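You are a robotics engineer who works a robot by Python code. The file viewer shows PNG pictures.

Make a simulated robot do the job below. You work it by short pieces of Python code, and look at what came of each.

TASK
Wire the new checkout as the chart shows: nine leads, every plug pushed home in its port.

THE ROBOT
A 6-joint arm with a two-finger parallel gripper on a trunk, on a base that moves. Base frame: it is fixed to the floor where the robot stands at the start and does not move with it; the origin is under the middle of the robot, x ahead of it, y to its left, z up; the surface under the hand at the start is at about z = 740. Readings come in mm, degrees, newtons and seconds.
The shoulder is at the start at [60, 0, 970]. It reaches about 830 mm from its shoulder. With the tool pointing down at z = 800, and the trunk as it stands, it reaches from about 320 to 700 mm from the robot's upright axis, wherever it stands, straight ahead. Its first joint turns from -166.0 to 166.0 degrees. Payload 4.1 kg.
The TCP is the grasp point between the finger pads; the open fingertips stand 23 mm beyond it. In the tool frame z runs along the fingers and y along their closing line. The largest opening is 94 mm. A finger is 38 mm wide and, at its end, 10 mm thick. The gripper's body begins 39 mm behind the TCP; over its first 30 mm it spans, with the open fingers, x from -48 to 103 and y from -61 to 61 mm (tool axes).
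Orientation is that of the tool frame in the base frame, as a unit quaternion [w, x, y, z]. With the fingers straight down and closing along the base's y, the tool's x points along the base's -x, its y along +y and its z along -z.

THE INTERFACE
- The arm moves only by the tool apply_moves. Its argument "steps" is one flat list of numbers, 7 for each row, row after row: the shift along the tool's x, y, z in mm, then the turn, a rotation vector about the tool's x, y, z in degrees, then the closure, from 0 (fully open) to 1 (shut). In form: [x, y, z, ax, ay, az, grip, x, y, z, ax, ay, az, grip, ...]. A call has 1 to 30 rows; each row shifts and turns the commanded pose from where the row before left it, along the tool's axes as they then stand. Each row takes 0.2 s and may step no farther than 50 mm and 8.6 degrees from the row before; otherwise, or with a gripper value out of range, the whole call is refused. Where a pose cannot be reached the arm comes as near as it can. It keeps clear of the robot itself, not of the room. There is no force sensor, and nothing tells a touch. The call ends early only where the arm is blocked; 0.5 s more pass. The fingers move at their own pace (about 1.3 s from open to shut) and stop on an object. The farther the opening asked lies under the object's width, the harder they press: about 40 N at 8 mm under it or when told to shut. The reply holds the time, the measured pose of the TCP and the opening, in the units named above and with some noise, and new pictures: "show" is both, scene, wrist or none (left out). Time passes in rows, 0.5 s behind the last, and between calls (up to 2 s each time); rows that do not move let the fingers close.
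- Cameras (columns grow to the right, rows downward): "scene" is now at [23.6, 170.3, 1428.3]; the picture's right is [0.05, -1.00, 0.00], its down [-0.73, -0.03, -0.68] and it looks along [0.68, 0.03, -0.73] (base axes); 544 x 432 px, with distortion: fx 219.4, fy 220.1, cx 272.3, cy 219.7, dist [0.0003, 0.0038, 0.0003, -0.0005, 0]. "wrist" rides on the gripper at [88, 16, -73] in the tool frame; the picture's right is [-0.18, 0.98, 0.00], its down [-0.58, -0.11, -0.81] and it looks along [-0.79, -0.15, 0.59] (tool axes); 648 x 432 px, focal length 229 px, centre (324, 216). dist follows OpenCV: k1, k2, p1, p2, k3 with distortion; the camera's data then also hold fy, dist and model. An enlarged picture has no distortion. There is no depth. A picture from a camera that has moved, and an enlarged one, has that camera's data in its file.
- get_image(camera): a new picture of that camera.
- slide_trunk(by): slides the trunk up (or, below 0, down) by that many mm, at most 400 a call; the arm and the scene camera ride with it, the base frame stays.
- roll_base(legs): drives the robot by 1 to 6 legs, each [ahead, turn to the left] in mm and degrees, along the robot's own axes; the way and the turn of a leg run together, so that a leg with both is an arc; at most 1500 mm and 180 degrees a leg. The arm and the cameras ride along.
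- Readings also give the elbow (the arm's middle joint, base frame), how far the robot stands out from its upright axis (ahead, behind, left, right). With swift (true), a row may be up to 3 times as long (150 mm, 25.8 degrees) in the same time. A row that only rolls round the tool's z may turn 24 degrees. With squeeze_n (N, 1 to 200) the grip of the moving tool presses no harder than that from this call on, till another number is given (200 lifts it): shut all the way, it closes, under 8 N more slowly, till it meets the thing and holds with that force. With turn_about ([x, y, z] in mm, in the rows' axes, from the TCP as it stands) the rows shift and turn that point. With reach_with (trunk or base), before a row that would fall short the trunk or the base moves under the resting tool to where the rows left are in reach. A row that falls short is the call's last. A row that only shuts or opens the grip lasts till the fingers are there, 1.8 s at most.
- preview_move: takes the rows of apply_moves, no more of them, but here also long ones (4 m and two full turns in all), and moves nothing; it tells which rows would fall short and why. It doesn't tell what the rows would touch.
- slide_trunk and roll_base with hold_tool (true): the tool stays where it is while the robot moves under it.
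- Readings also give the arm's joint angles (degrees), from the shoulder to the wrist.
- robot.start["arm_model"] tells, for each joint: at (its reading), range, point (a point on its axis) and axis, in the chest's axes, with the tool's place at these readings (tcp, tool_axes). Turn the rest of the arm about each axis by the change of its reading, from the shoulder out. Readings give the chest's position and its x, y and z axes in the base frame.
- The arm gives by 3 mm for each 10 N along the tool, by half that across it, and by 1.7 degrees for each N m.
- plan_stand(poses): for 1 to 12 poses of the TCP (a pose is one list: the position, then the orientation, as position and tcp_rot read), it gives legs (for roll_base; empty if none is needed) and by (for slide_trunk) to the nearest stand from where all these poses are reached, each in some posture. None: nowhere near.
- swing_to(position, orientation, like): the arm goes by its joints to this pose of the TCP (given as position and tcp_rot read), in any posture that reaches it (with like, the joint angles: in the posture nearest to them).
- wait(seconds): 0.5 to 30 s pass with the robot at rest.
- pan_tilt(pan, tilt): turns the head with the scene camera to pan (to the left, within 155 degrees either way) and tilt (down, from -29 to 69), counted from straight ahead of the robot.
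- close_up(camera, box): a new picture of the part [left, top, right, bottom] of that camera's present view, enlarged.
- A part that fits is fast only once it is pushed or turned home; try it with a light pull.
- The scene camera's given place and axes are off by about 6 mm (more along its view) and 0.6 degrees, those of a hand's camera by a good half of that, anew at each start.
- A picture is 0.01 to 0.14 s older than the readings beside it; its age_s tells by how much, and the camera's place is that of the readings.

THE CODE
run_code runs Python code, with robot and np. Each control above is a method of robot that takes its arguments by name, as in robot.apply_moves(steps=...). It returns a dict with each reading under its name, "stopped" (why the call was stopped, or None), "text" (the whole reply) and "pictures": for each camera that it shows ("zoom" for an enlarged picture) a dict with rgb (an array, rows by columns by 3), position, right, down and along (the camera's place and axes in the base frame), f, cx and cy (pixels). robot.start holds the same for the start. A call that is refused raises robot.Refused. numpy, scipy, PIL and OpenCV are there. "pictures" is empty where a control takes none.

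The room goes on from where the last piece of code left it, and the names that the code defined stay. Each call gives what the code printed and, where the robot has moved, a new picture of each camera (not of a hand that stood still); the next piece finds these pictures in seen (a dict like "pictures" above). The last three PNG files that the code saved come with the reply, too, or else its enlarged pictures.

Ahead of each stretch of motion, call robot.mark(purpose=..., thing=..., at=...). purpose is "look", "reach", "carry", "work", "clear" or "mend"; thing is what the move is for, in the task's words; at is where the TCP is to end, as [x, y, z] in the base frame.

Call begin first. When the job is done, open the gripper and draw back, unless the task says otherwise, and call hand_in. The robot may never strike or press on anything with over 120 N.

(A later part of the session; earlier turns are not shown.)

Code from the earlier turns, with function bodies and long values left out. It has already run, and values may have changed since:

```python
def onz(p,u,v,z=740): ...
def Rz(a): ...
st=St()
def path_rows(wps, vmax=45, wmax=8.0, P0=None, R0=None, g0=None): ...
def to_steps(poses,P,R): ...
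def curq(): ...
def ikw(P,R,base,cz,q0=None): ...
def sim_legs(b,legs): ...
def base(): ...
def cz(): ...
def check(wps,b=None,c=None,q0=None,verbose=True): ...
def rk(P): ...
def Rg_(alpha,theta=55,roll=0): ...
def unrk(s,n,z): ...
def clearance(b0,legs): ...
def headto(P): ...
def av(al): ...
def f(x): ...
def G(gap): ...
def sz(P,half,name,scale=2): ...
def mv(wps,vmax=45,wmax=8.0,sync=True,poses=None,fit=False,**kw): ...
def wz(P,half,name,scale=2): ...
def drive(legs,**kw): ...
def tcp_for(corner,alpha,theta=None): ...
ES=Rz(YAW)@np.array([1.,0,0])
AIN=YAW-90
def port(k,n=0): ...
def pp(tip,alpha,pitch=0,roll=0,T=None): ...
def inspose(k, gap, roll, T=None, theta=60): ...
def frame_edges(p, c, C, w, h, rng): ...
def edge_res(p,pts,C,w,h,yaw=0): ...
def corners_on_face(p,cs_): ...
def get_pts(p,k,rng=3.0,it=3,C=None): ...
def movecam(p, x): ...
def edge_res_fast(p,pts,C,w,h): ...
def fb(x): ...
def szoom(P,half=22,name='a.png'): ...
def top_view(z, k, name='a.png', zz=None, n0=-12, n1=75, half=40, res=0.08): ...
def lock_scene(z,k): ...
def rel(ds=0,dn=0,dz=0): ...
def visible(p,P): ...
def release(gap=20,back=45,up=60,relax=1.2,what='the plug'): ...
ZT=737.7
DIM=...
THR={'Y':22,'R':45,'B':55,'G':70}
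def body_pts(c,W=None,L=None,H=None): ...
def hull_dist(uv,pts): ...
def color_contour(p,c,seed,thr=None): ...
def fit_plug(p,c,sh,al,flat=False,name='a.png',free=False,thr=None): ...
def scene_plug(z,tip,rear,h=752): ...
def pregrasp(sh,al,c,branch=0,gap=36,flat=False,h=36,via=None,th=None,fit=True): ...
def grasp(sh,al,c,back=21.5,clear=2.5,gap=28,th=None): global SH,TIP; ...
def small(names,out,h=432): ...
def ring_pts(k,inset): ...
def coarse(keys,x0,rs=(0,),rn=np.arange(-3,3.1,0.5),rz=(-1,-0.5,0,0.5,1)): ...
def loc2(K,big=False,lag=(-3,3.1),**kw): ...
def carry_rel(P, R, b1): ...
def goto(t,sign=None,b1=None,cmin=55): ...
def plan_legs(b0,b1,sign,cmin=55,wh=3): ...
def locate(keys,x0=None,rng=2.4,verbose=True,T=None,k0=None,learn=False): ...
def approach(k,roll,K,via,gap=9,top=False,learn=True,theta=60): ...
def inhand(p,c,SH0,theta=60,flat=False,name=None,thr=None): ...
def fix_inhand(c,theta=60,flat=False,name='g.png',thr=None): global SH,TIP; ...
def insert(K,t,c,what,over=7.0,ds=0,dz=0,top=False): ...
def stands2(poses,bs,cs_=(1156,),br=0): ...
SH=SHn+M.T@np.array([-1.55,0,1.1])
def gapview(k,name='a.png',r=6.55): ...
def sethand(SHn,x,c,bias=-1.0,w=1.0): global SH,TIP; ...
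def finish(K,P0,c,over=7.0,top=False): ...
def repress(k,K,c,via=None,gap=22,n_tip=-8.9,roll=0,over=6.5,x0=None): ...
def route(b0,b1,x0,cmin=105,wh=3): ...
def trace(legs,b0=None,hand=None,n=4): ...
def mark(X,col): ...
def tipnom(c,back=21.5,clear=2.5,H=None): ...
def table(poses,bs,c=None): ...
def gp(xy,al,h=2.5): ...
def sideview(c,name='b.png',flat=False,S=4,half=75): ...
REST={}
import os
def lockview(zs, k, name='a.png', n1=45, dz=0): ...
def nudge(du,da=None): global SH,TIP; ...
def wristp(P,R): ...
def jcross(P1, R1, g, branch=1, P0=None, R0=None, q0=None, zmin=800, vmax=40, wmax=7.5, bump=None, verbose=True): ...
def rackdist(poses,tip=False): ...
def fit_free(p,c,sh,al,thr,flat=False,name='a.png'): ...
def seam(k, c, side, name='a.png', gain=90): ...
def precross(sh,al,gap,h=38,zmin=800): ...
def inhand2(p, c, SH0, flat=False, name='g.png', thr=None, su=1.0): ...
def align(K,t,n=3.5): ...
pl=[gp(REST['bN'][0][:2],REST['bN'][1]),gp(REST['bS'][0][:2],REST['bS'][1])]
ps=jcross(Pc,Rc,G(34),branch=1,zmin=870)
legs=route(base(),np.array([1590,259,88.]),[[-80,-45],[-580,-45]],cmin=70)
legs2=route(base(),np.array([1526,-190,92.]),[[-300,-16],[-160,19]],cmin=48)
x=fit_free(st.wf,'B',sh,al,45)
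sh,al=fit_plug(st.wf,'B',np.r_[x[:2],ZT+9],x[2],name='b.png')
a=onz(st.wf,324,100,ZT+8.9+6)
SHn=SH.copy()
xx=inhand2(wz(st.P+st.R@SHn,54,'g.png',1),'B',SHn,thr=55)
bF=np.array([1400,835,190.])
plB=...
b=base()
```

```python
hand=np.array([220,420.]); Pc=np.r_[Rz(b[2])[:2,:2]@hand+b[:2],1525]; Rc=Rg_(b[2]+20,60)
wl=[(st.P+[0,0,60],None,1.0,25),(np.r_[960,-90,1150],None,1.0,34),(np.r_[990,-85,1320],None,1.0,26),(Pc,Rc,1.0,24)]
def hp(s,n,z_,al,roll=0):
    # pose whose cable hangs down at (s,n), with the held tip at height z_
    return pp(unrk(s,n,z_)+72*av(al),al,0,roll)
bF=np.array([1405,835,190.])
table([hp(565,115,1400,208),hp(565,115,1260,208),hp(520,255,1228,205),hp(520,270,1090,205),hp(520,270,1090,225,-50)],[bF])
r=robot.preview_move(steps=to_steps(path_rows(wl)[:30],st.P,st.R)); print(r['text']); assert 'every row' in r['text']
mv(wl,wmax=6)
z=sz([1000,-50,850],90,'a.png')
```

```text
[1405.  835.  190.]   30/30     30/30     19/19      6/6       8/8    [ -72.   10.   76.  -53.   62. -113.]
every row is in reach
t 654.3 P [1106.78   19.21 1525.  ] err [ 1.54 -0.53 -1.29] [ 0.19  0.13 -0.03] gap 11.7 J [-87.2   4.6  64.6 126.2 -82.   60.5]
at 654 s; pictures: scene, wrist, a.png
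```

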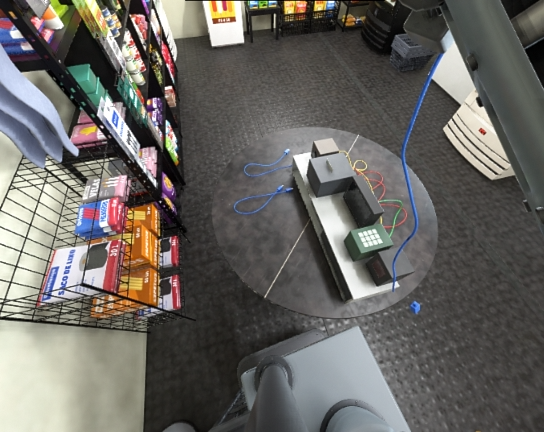

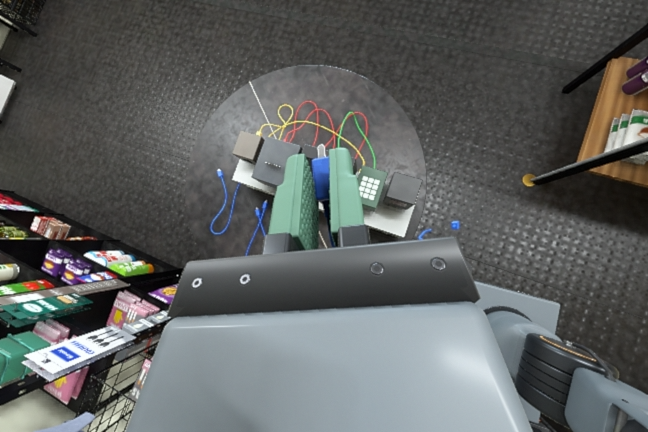

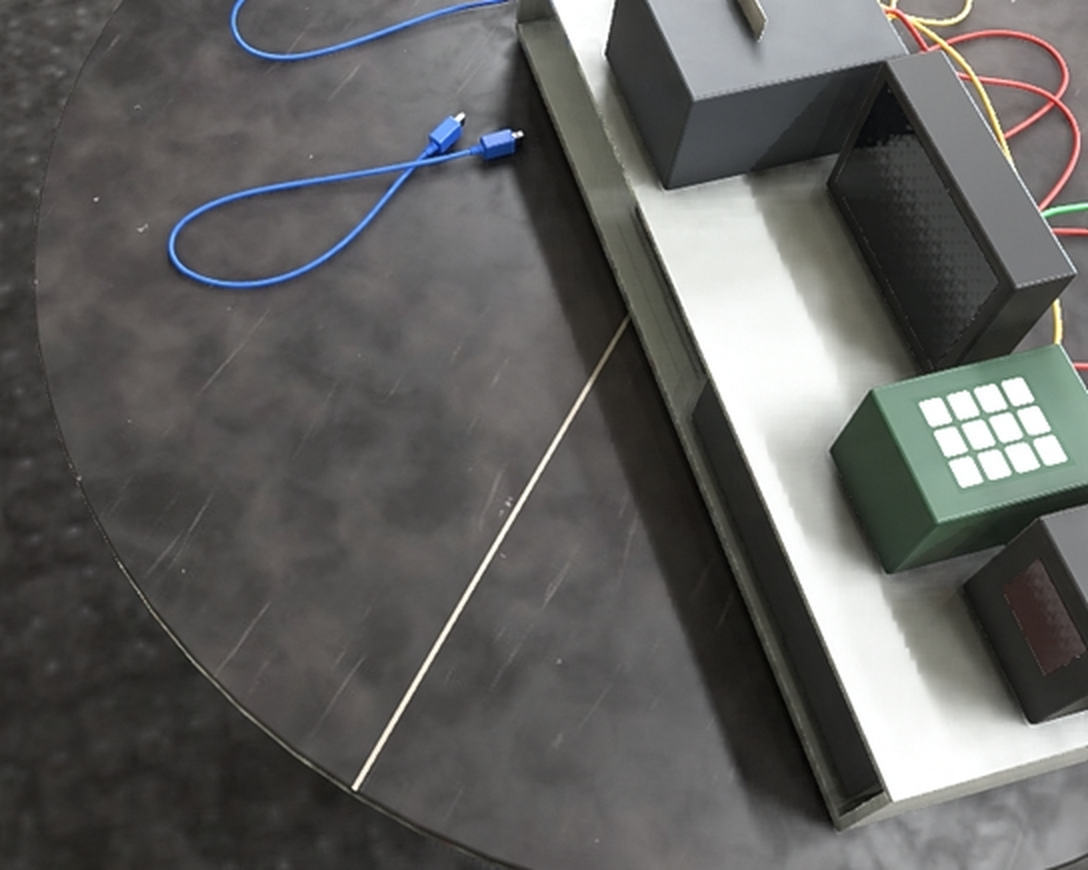

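```python
legs=[[155,-18.4],[297,15.5]]; b2=sim_legs(base(),legs)
legs+=route(b2,bF,[[520,25],[130,75]],cmin=70); print(clearance(base(),legs)); trace(legs,hand=hand,n=2)
r=drive(legs)
p=headto(unrk(540,110,830))
table(plB,[base()]); print(rk(st.P))
z=sz(unrk(500,140,790),70,'a.png')
```

```text
legs [[539, 23.7], [113, 77.2]] end [1404.54  835.36  190.  ] clear (110, 117)
(92, 54)
[1538. -109.   83.] corners x 1240.0 1836.0 y -396.0 179.0 hand (array([1149.,  162.]), array([545., -72.]))
[1554.  -33.   74.] corners x 1224.0 1883.0 y -354.0 288.0 hand (array([1213.,  297.]), array([601.,  66.]))
[1586.  112.   81.] corners x 1282.0 1889.0 y -181.0 405.0 hand (array([1204.,  393.]), array([586., 161.]))
[1598.  260.   89.] corners x 1326.0 1870.0 y -0.0 520.0 hand (array([1182.,  486.]), array([559., 254.]))
[1575.  528.  101.] corners x 1263.0 1886.0 y 226.0 830.0 hand (array([1120.,  664.]), array([487., 427.]))
[1496.  785.  113.] corners x 1150.0 1843.0 y 445.0 1125.0 hand (array([1024.,  825.]), array([381., 583.]))
[1459.  826.  151.] corners x 1106.0 1812.0 y 469.0 1184.0 hand (array([1065.,  563.]), array([438., 323.]))
[1405.  835.  190.] corners x 1106.0 1703.0 y 527.0 1144.0 hand (array([1261.,  384.]), array([644., 156.]))
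t 665.4 base [1405.0, 824.6, -170.0] pos [1256.0, 378.8, 1524.7] None []
refit n=1 [-0.07 -0.37 -0.94 -0.02  0.01  0.02]
[1405.  825. -170.]   15/25     15/22      5/28      3/22     40/1      30/18     12/1    [ -78.   73.   96. -148.   81.  -95.]
[ 639.37  150.4  1523.76]
at 667 s; pictures: scene, wrist, a.png
```

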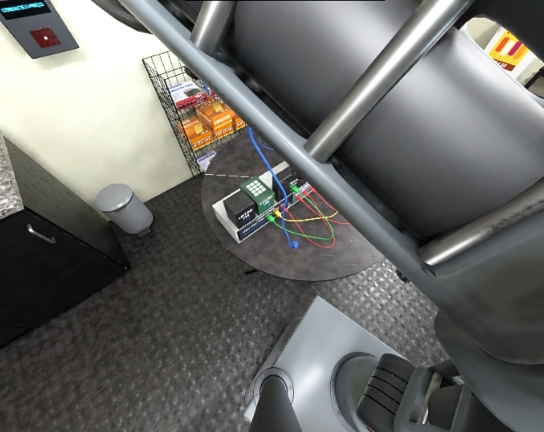

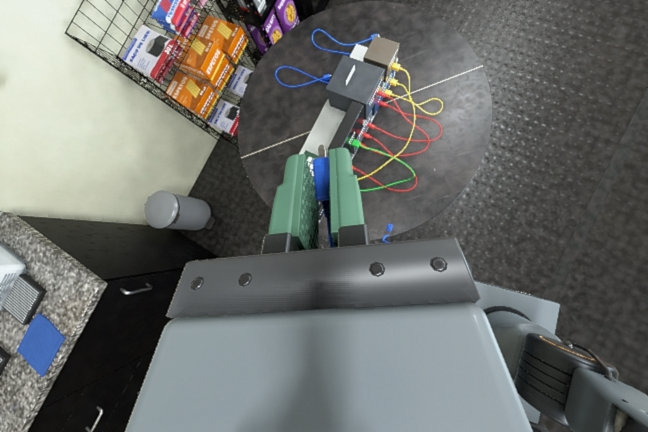

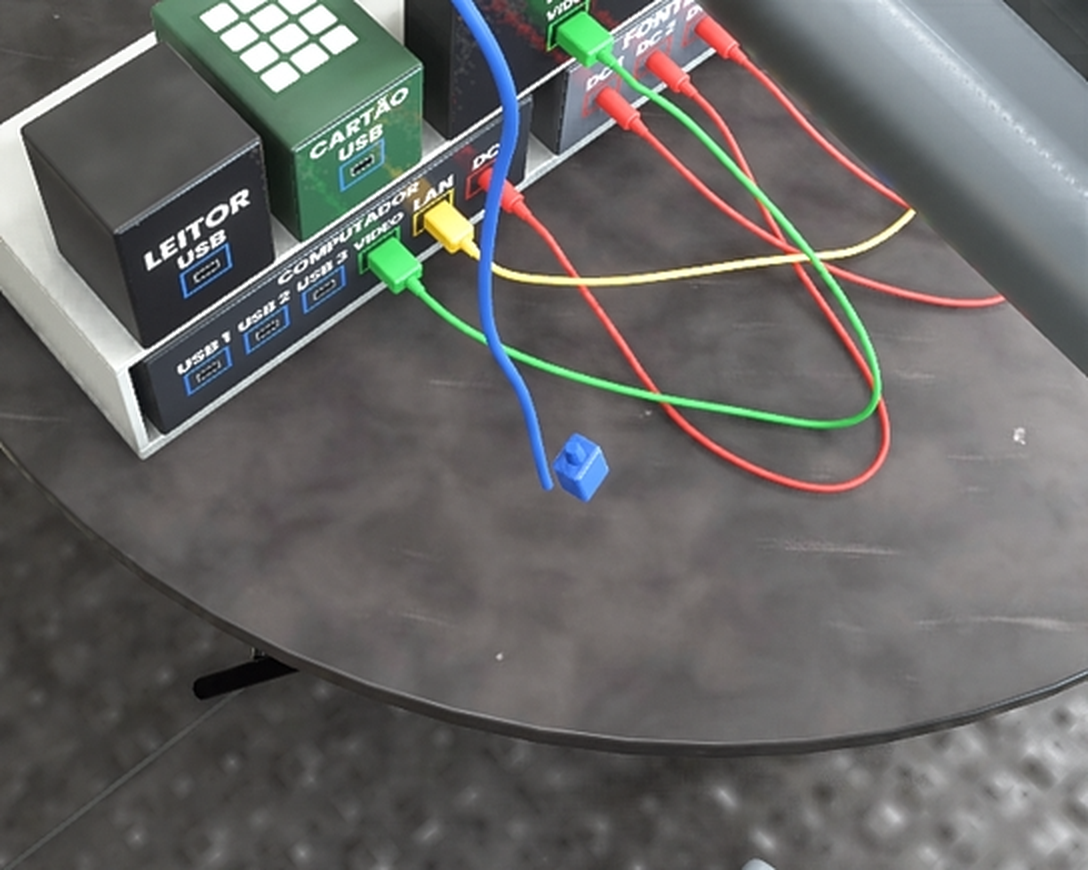

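```python
Pa,Ra=hp(548,112,1420,208); Pb,Rb_=hp(548,112,1305,208); Pc_,Rc_=hp(548,112,1258,208)
d=np.linalg.norm(Pa-st.P); print(d)
wl=[(Pa,Ra,1.0,d/7.01),(Pb,Rb_,1.0,20),(Pc_,Rc_,1.0,2.4)]
w_,e,j=check(wl)
assert w_>2 and e<1
mv(wl)
z=sz(unrk(520,130,790),60,'a.png')
```

```text
153.43716900524208
margin 34 err 0.0 maxjump 4 minJ5 47 [-69.65   9.91 100.55 112.45 -47.29  90.94]
t 676.4 P [1135.45  331.26 1279.27] err [-1.84 -0.58 -0.47] [0.07 0.04 0.38] gap 11.7 J [-69.8  10.1 100.4 112.4 -47.1  90.8]
at 676 s; pictures: scene, wrist, a.png
```

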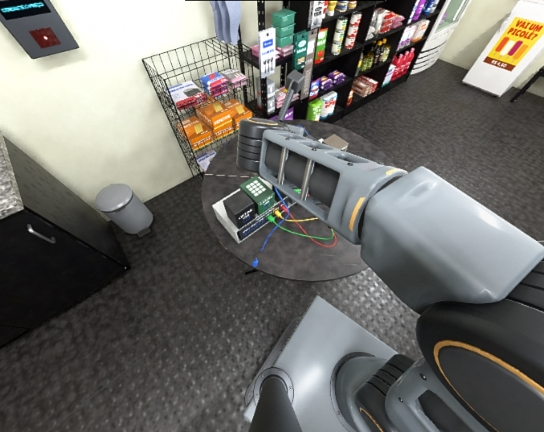

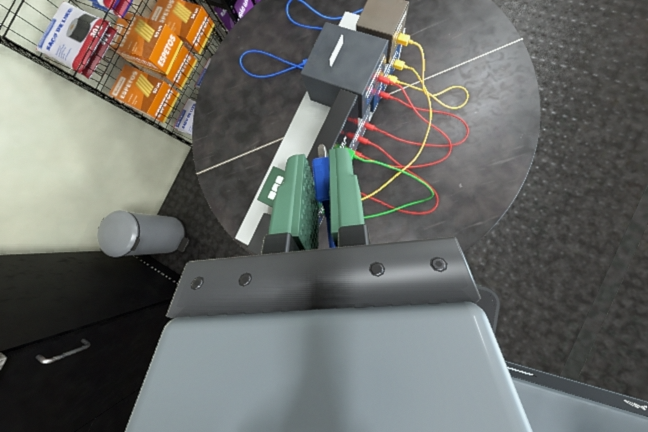

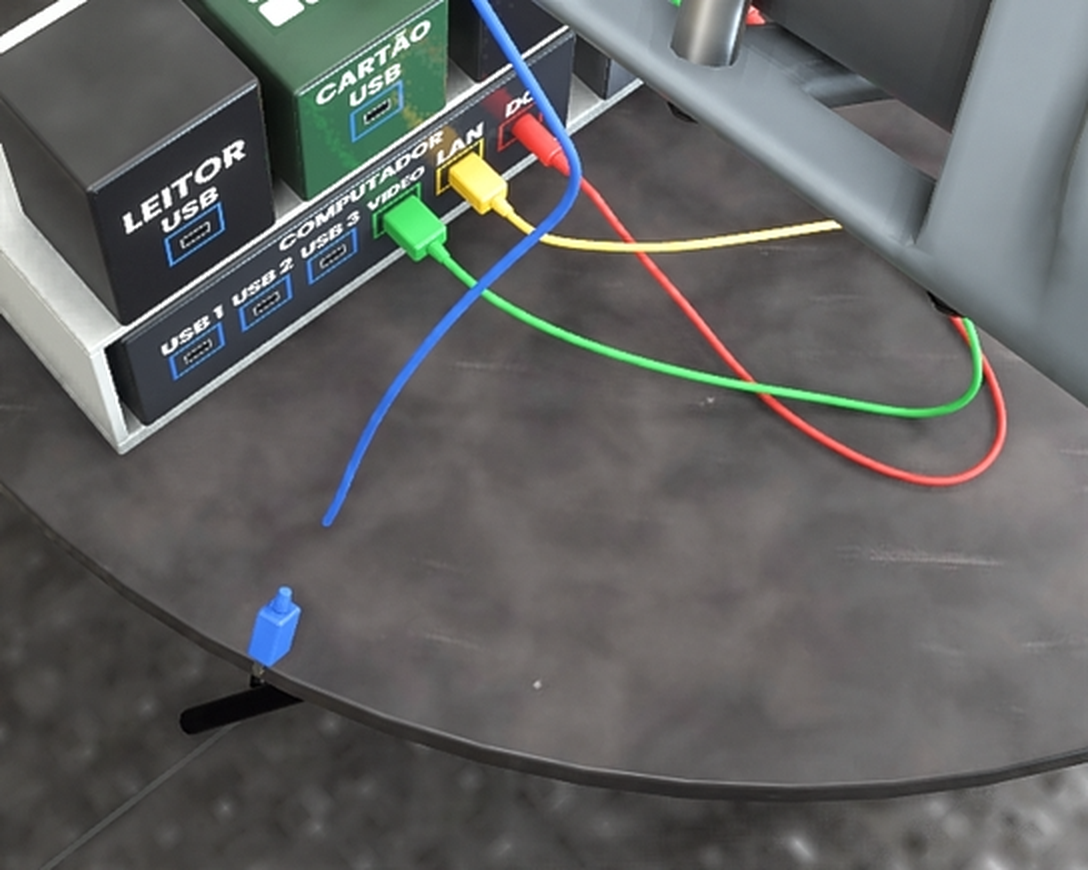

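```python
mv([(*hp(530,108,1243,208),1.0,2.4)])
z=sz(unrk(520,130,790),60,'a.png')
```

```text
t 679.6 P [1117.25  328.35 1264.27] err [-0.8   0.1   0.32] [0.06 0.04 0.4 ] gap 11.7 J [-67.6  11.9 100.5 110.6 -44.5  92.2]
at 680 s; pictures: scene, wrist, a.png
```

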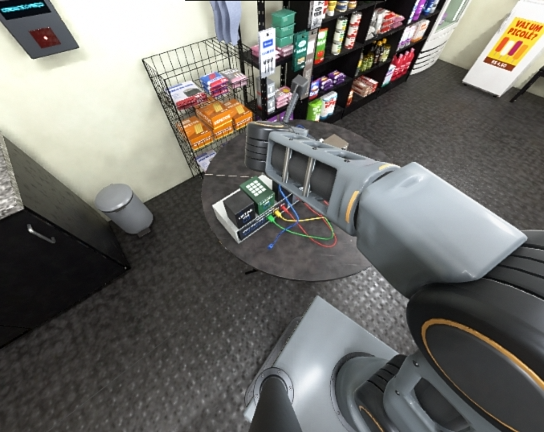

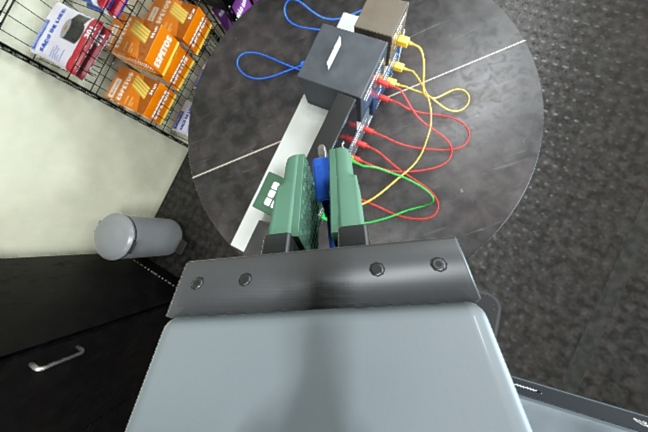

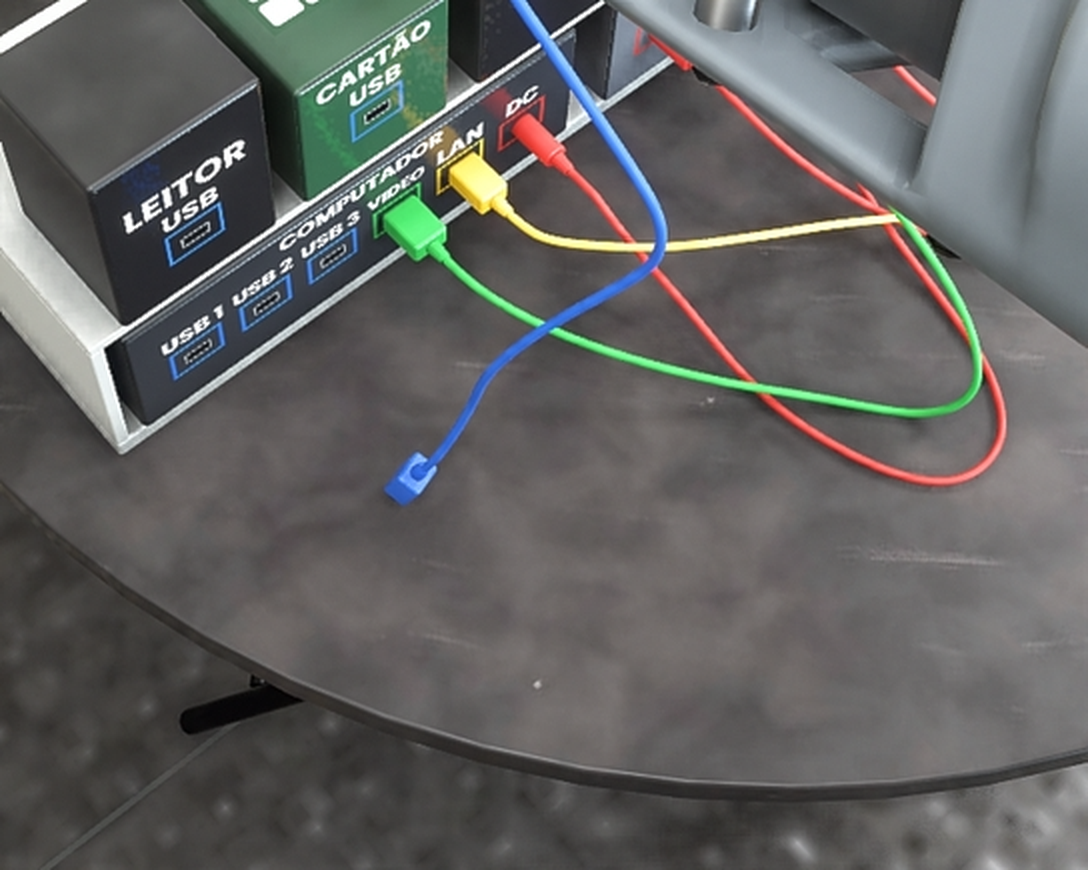

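```python
print(rk(onz(z,396/2,500/2,ZT+8)))
Pv,Rv=inspose('LEITOR',70,-90); Pv=Pv+[0,0,35]+5*ES
wl=[(*hp(495,245,1207,205),1.0,26),(*hp(480,265,1075,215,-30),1.0,32),(*pp(unrk(530,160,965),245,0,-65),1.0,32),(Pv,Rv,1.0,32)]
w_,e,j=check(wl); ps=path_rows(wl); print(rackdist(ps,True))
q=curq()
for P,R,g in ps[::3]:
    q,e_,m=ikw(P,R,base(),cz(),q); print(rk(P).round(),q.round())
r=robot.preview_move(steps=to_steps(ps[:30],st.P,st.R)); print(r['text'])
assert w_>2 and e<1 and j<20 and 'every row' in r['text']
mv(wl)
z=sz(unrk(520,140,790),70,'a.png')
```

```text
[579.86  96.98 745.7 ]
margin 9 err 0.0 maxjump 7 minJ5 36 [-79.13  64.19 116.95  32.58 -90.96  90.61]
70
[ 498.  115. 1258.] [-66.   9. 106. 108. -43.  95.]
[ 480.  184. 1240.] [-61.  -1. 120. 102. -39. 101.]
[ 467.  232. 1201.] [-58.  -4. 131.  91. -37. 107.]
[ 464.  236. 1120.] [-59.   9. 136.  72. -45. 115.]
[ 496.  222. 1054.] [-65.  23. 138.  58. -59. 119.]
[546. 199. 994.] [-73.  39. 136.  50. -73. 114.]
[590. 159. 951.] [-77.  53. 128.  43. -84. 104.]
[629. 111. 916.] [-79.  64. 117.  33. -91.  91.]
every row is in reach
t 684.7 P [1243.32  340.19  916.11] err [0.17 0.03 3.01] [-0.14 -0.04  0.25] gap 11.7 J [-79.6  63.9 117.   32.9 -90.8  90.6]
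at 685 s; pictures: scene, wrist, a.png
```

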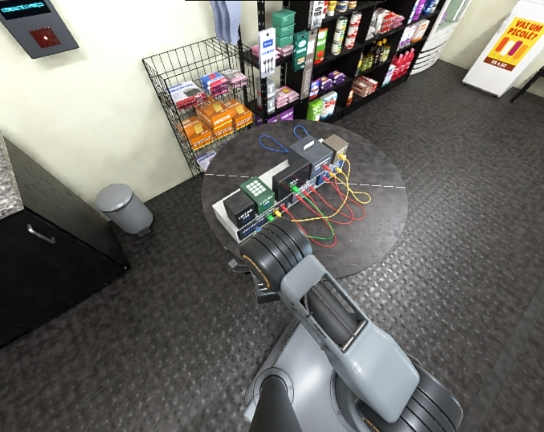

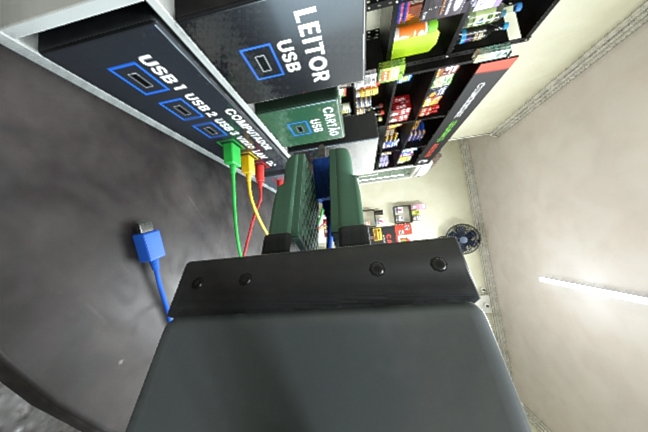

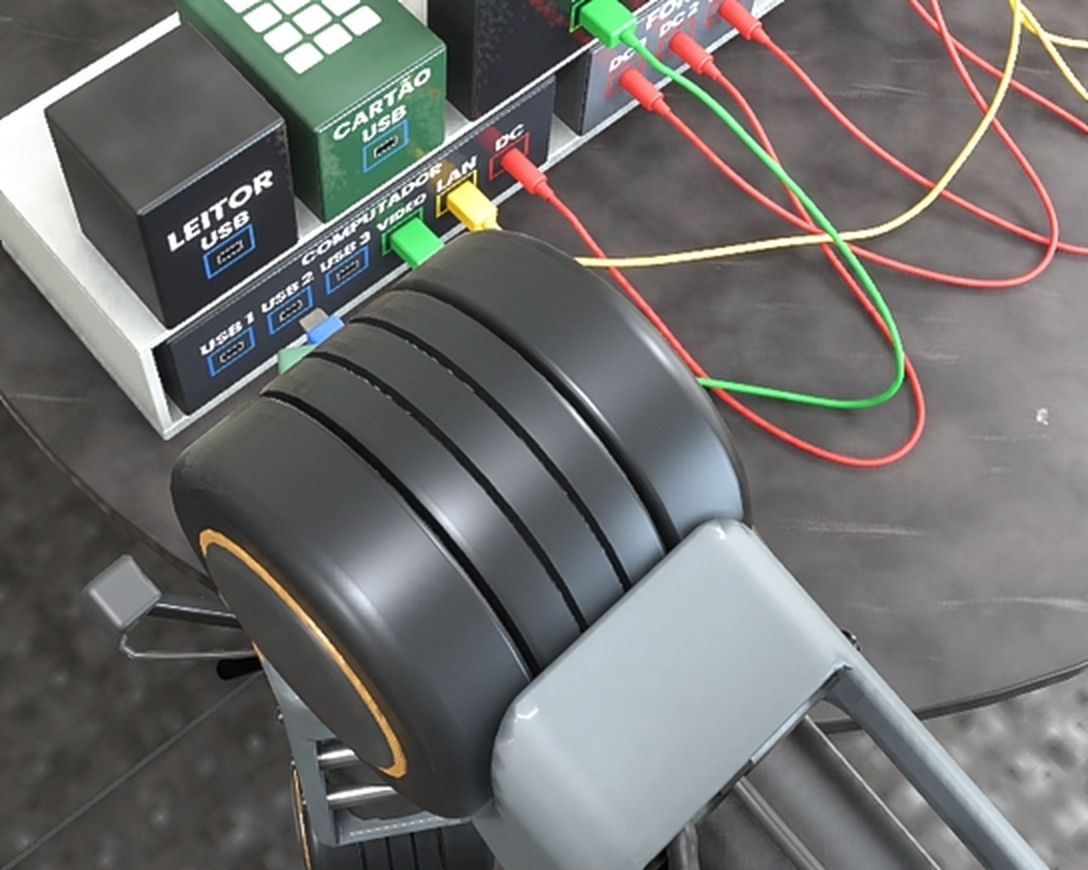

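```python
if os.path.exists('g.png'): os.remove('g.png')
st.x=np.array([0,1.0,1.5,0.1,-0.2,0.1])
K=['LEITOR','CARTAO','C_USB1','C_USB2','C_USB3']
t=approach('LEITOR',-90,K,[],gap=10,top=False,learn=True)
z2=lockview(szoom(port('LEITOR',20)),'LEITOR','b.png',dz=t[2]+2.2)
```

```text
margin 28 err 0.2 maxjump 10 minJ5 84 [-77.99  72.24 100.64  31.62 -83.94  86.28]
t 686.4 P [1234.72  280.6   881.11] err [0.15 0.11 0.59] [-0.06 -0.13  0.29] gap 11.8 J [-78.4  72.3 100.3  31.9 -83.7  86.3]
frames [('LEITOR', 84, [-0.5, 0.6]), ('C_USB1', 84, [-0.2, -0.2]), ('C_USB2', 84, [-0.1, -0.0]), ('C_USB3', 84, [0.1, 0.1])] rms 0.12 x [-1.72  2.92  1.46 -0.   -0.31  0.42] TIP [-0.68 11.91  0.15]
scene lock [-2.91  3.85] 84
at 687 s; pictures: scene, wrist, a.png, b.png
```

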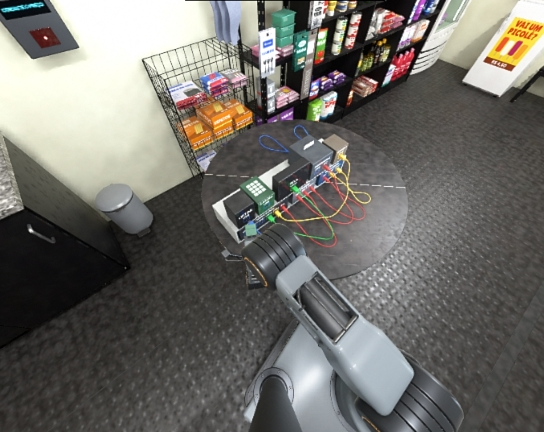

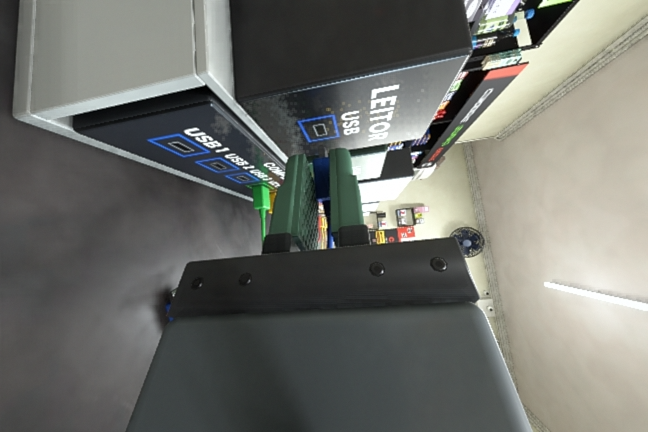

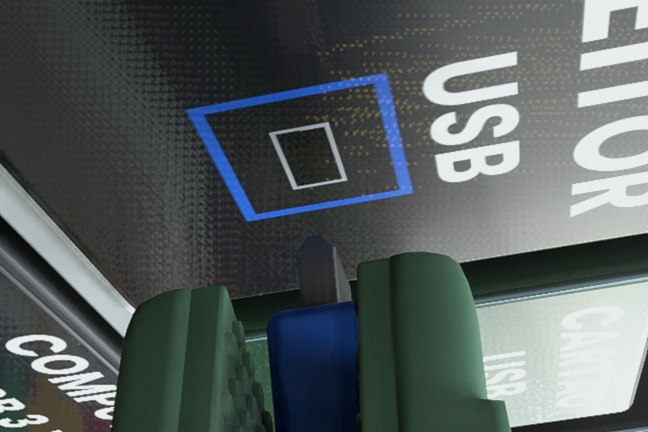

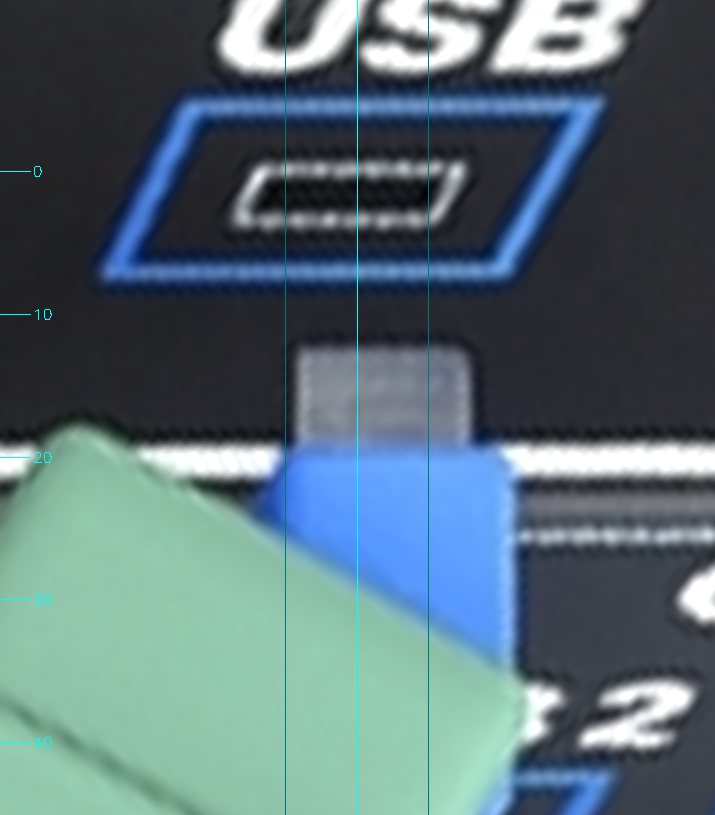

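```python
nudge(-1.0)
K=['LEITOR','C_USB1','C_USB2','C_USB3']
t=locate(K)
ok=insert(K,t,'B','blue plug in LEITOR',top=True); print(ok)
if ok: seam('LEITOR','B',1,'b.png',gain=110)
```

```text
frames [('LEITOR', 84), ('C_USB1', 84), ('C_USB2', 84), ('C_USB3', 84)] rms 0.12 x [-1.74  2.98  1.47 -0.01 -0.31  0.43] TIP [-1.64 11.56  0.14]
t 688.1 P [1235.34  263.47  880.97] err [0.55 2.54 1.08] [-0.19 -0.12  0.13] gap 11.8 J [-78.6  73.1  97.   32.3 -81.8  84.9]
frames [('C_USB1', 84), ('C_USB2', 84), ('C_USB3', 84)] rms 0.15 x [-2.52  5.89  1.38 -0.09 -0.35  0.36] TIP [-0.89 -2.43 -0.1 ]
t 689.3 P [1234.7   252.99  880.97] err [0.84 6.69 0.9 ] [-0.24  0.12 -0.06] gap 11.8 J [-78.7  73.6  95.3  32.7 -80.8  84.1]
frames [('C_USB1', 84), ('C_USB2', 84), ('C_USB3', 84)] rms 0.15 x [-2.12  9.36  1.3  -0.11 -0.29  0.16] TIP [-0.71 -8.98 -0.03]
t 690.5 P [1235.21  261.29  880.97] err [-0.38 -0.92  1.18] [-0.19 -0.09  0.69] gap 11.8 J [-78.3  73.2  96.1  31.5 -81.   84.7]
frames [('C_USB1', 84), ('C_USB2', 84), ('C_USB3', 84)] rms 0.16 x [-2.89  2.85  1.49 -0.06 -0.37  0.93] TIP [-0.64 -9.03 -0.08]
depth pressed -8.98, pulled -9.03
True
at 691 s; pictures: scene, wrist, a.png, b.png
```

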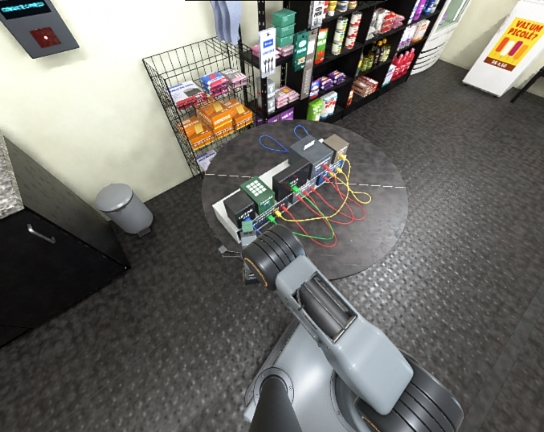

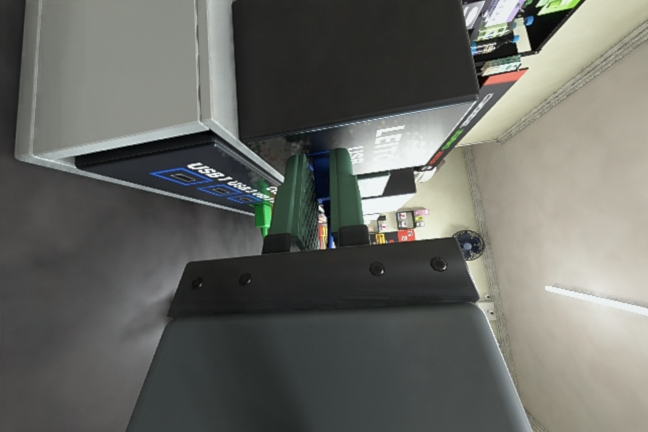

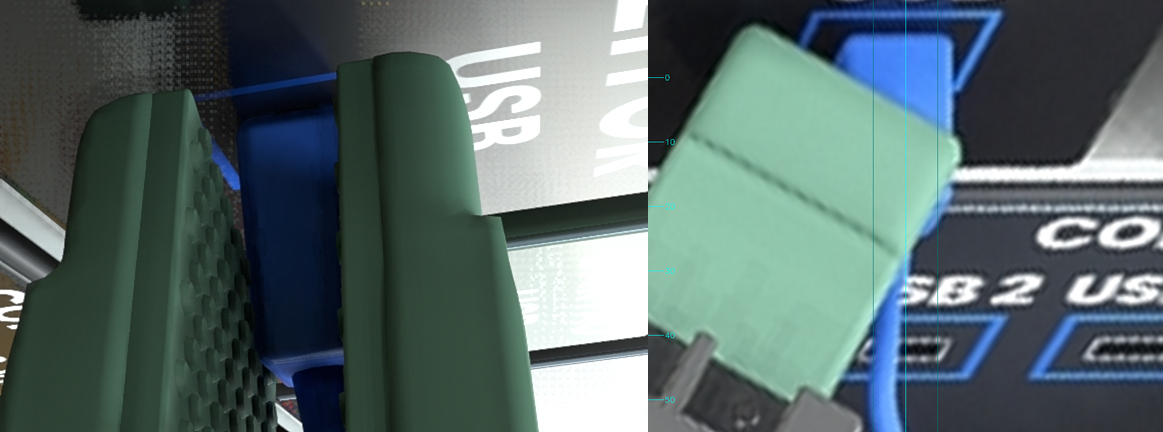

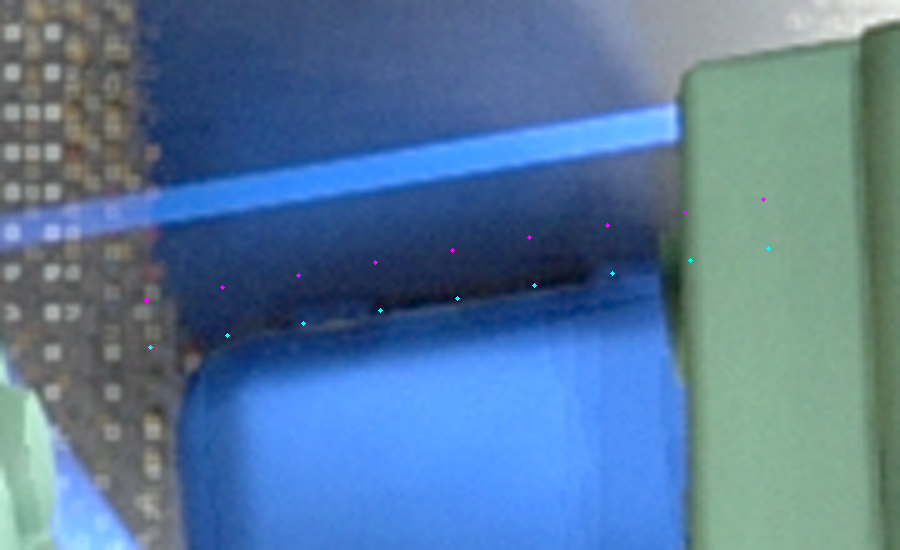

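```python
release(gap=22,back=45,up=50,relax=1.5,what='blue plug in LEITOR')
w=wz(unrk(580,110,745),90,'a.png',1); st.wf=w
```

```text
t 692.9 P [1270.94  314.03  930.97] err [-0.7   0.4   0.48] [-0.11 -0.11  0.3 ] gap 21.6 J [-84.   62.1 113.7  37.3 -86.7  87.7]
at 693 s; pictures: scene, wrist, a.png
```

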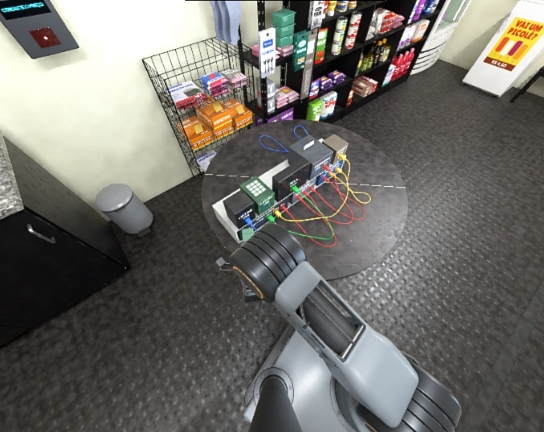

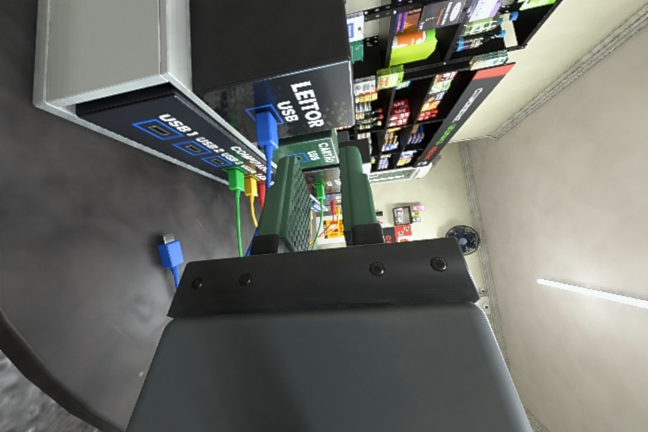

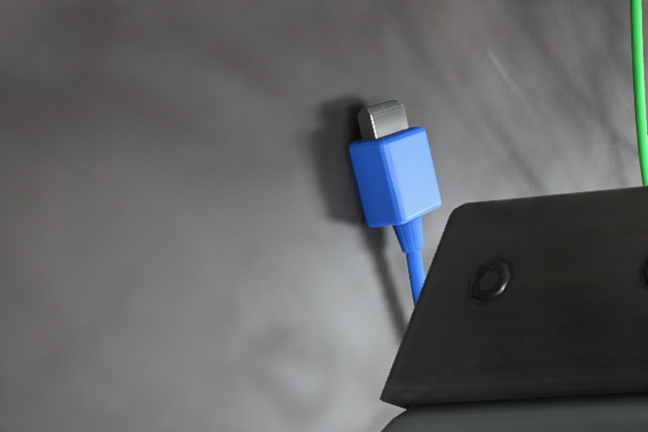

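```python
a=onz(w,406,133,ZT+12.5); b=onz(w,421,214,ZT+12.5); al=np.degrees(np.arctan2(*(a-b)[[1,0]])); print(rk(a),al-AIN,np.linalg.norm(a-b))
shf,alf=fit_plug(w,'B',a,al,flat=True,name='a.png')
she,ale=fit_plug(w,'B',a,al,flat=False,name='b.png'); small(['a.png','b.png'],'a.png')
print(rk(shf),alf-AIN)
```

```text
[556.88  88.46 750.2 ] 11.045881151998302 24.894240658621992
plug shoulder [1169.78  322.06] alpha -79.7 dW -0.83 dL 0.04 inliers 235
plug shoulder [1172.83  322.41] alpha -79.6 dW -1.58 dL 0.30 inliers 211
[556.77  88.95 743.95] 13.748691882185327
at 693 s; pictures: a.png
```

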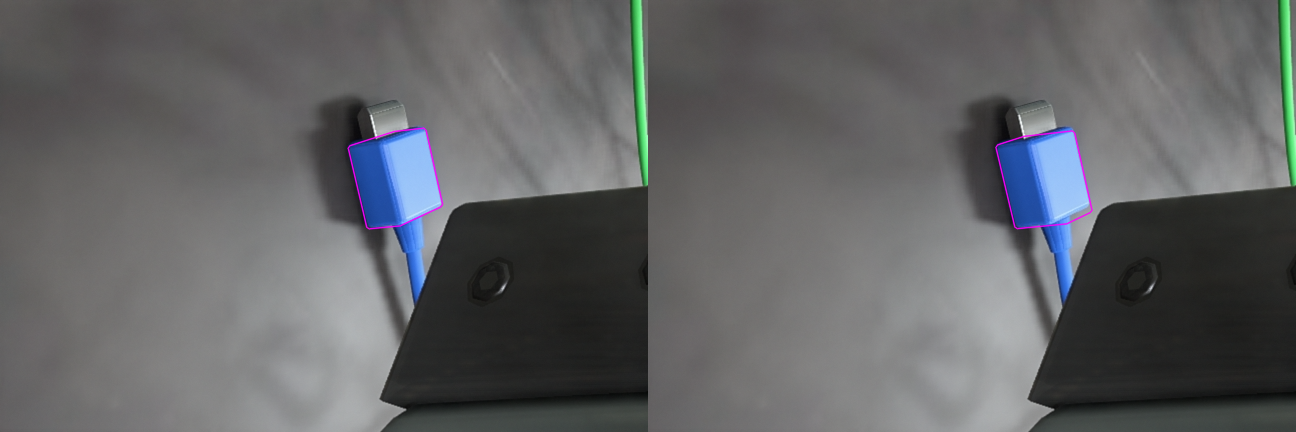

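```python
sh,al=shf,alf
robot.mark(purpose='reach', thing='other plug of the blue lead, for COMPUTADOR USB3', at=list(gp(sh[:2],al)[0]))
P,R=tcp_for(np.r_[sh[:2],ZT+140]-30*av(al),al)
ps=jcross(P,R,G(34),branch=0,zmin=885)
print('rack',rackdist(ps),[rk(p_).round() for p_,R_,g in ps[::3]]); assert rackdist(ps)>20
r=robot.preview_move(steps=to_steps(ps[:30],st.P,st.R)); assert 'every row' in r['text'], r['text']
mv([],poses=ps,fit=True)
z=sz(unrk(540,140,790),60,'a.png')
```

```text
q [-84.  62. 114.  37. -87.  88.] -> [-45.  51. 117. 129.  52.  10.] rows 22 bump 150 lowest 876 marg 17
rack 66 [array([638.,  96., 937.]), array([587., 133., 954.]), array([558., 171., 966.]), array([556., 196., 964.]), array([573., 202., 951.]), array([589., 189., 934.]), array([585., 160., 917.]), array([547., 128., 906.])]
t 698.1 P [1162.56  361.83  905.65] err [-0.44  1.26  1.05] [0.04 0.01 0.31] gap 33.8 J [-45.4  51.2 117.4 129.1  52.3  10.2]
refit n=7 [-0.5   0.02  0.69  0.   -0.04  0.26]
at 698 s; pictures: scene, wrist, a.png
```

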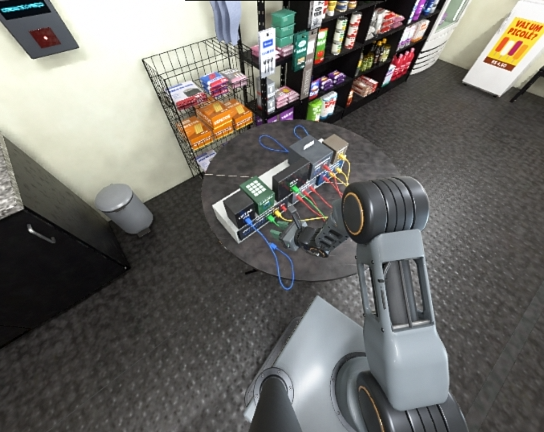

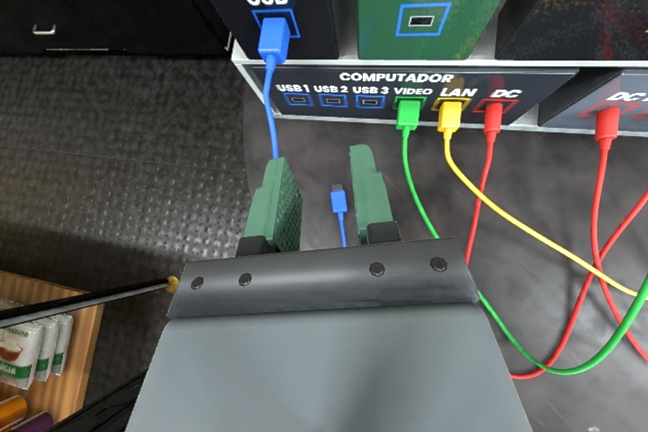

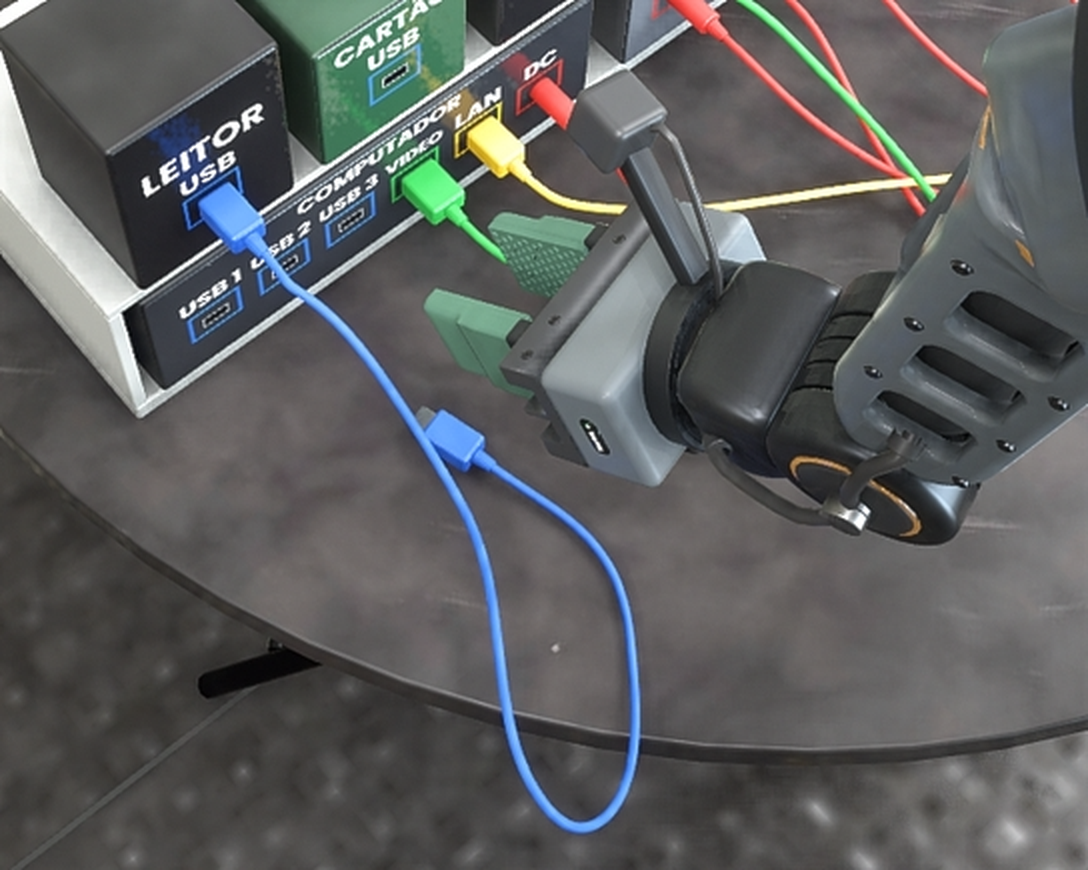

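```python
P,R=tcp_for(np.r_[sh[:2],ZT+36]-22*av(al),al)
mv([(P,R,G(34))],vmax=35,fit=True)
w=wz(np.r_[sh[:2],750]-6*av(al),60,'a.png',1)
sh,al=fit_plug(w,'B',sh,al,flat=True); print(rk(sh),al-AIN)
```

```text
t 699.8 P [1163.99  353.96  801.65] err [-0.02  2.18 -0.63] [-0.05 -0.07 -0.26] gap 33.8 J [-46.3  70.2 104.8 133.9  56.4   4.2]
refit n=8 [ 0.04  0.39 -0.08  0.02 -0.01 -0.04]
plug shoulder [1176.09  319.33] alpha -78.7 dW -6.68 dL 1.98 inliers 449
[563.24  86.6  743.95] 14.79609538746044
at 700 s; pictures: scene, wrist, a.png
```

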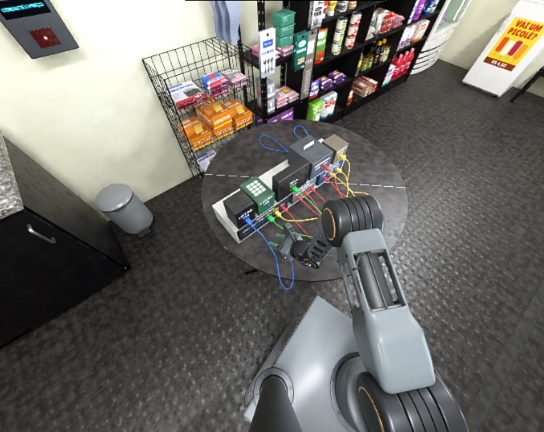

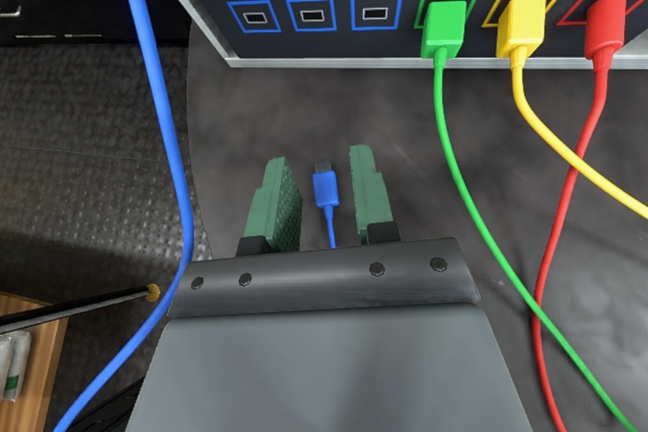

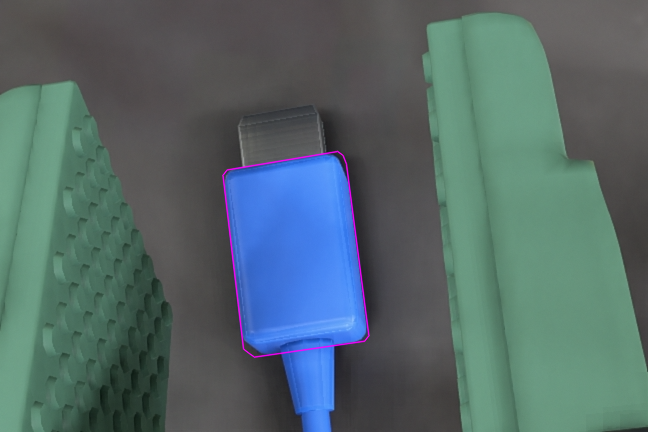

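```python
DIM['B'].update(H=16.3)
x=fit_free(w,'B',sh,al,50,flat=True,name='b.png')
sh,al=np.r_[x[:2],ZT+6.4],x[2]
grasp(sh,al,'B',back=22.0,clear=1.5,gap=30)
SHn=SH.copy()
xx=inhand2(wz(st.P+st.R@SHn,54,'g.png',1),'B',SHn,flat=True,thr=55)
```

```text
fit [1175.39  320.91  -78.75   14.51   25.11   16.61] 489
t 700.9 P [1169.07  352.71  767.15] err [-0.09  1.52 -0.66] [-0.1   0.08 -0.09] gap 29.7 J [-46.9  76.4  99.4 133.8  57.1   3.5]
t 701.7 P [1169.07  352.71  767.15] err [ 0.5   0.99 -0.09] [-0.38 -0.04 -0.06] gap 15.7 J [-46.8  76.5  99.4 133.7  57.4   3.5]
TIP [ 0.99  0.   47.83]
in hand: ahead -0.71 up 1.84 yaw 0.32 n 199
at 702 s; pictures: scene, wrist, b.png, g.png
```

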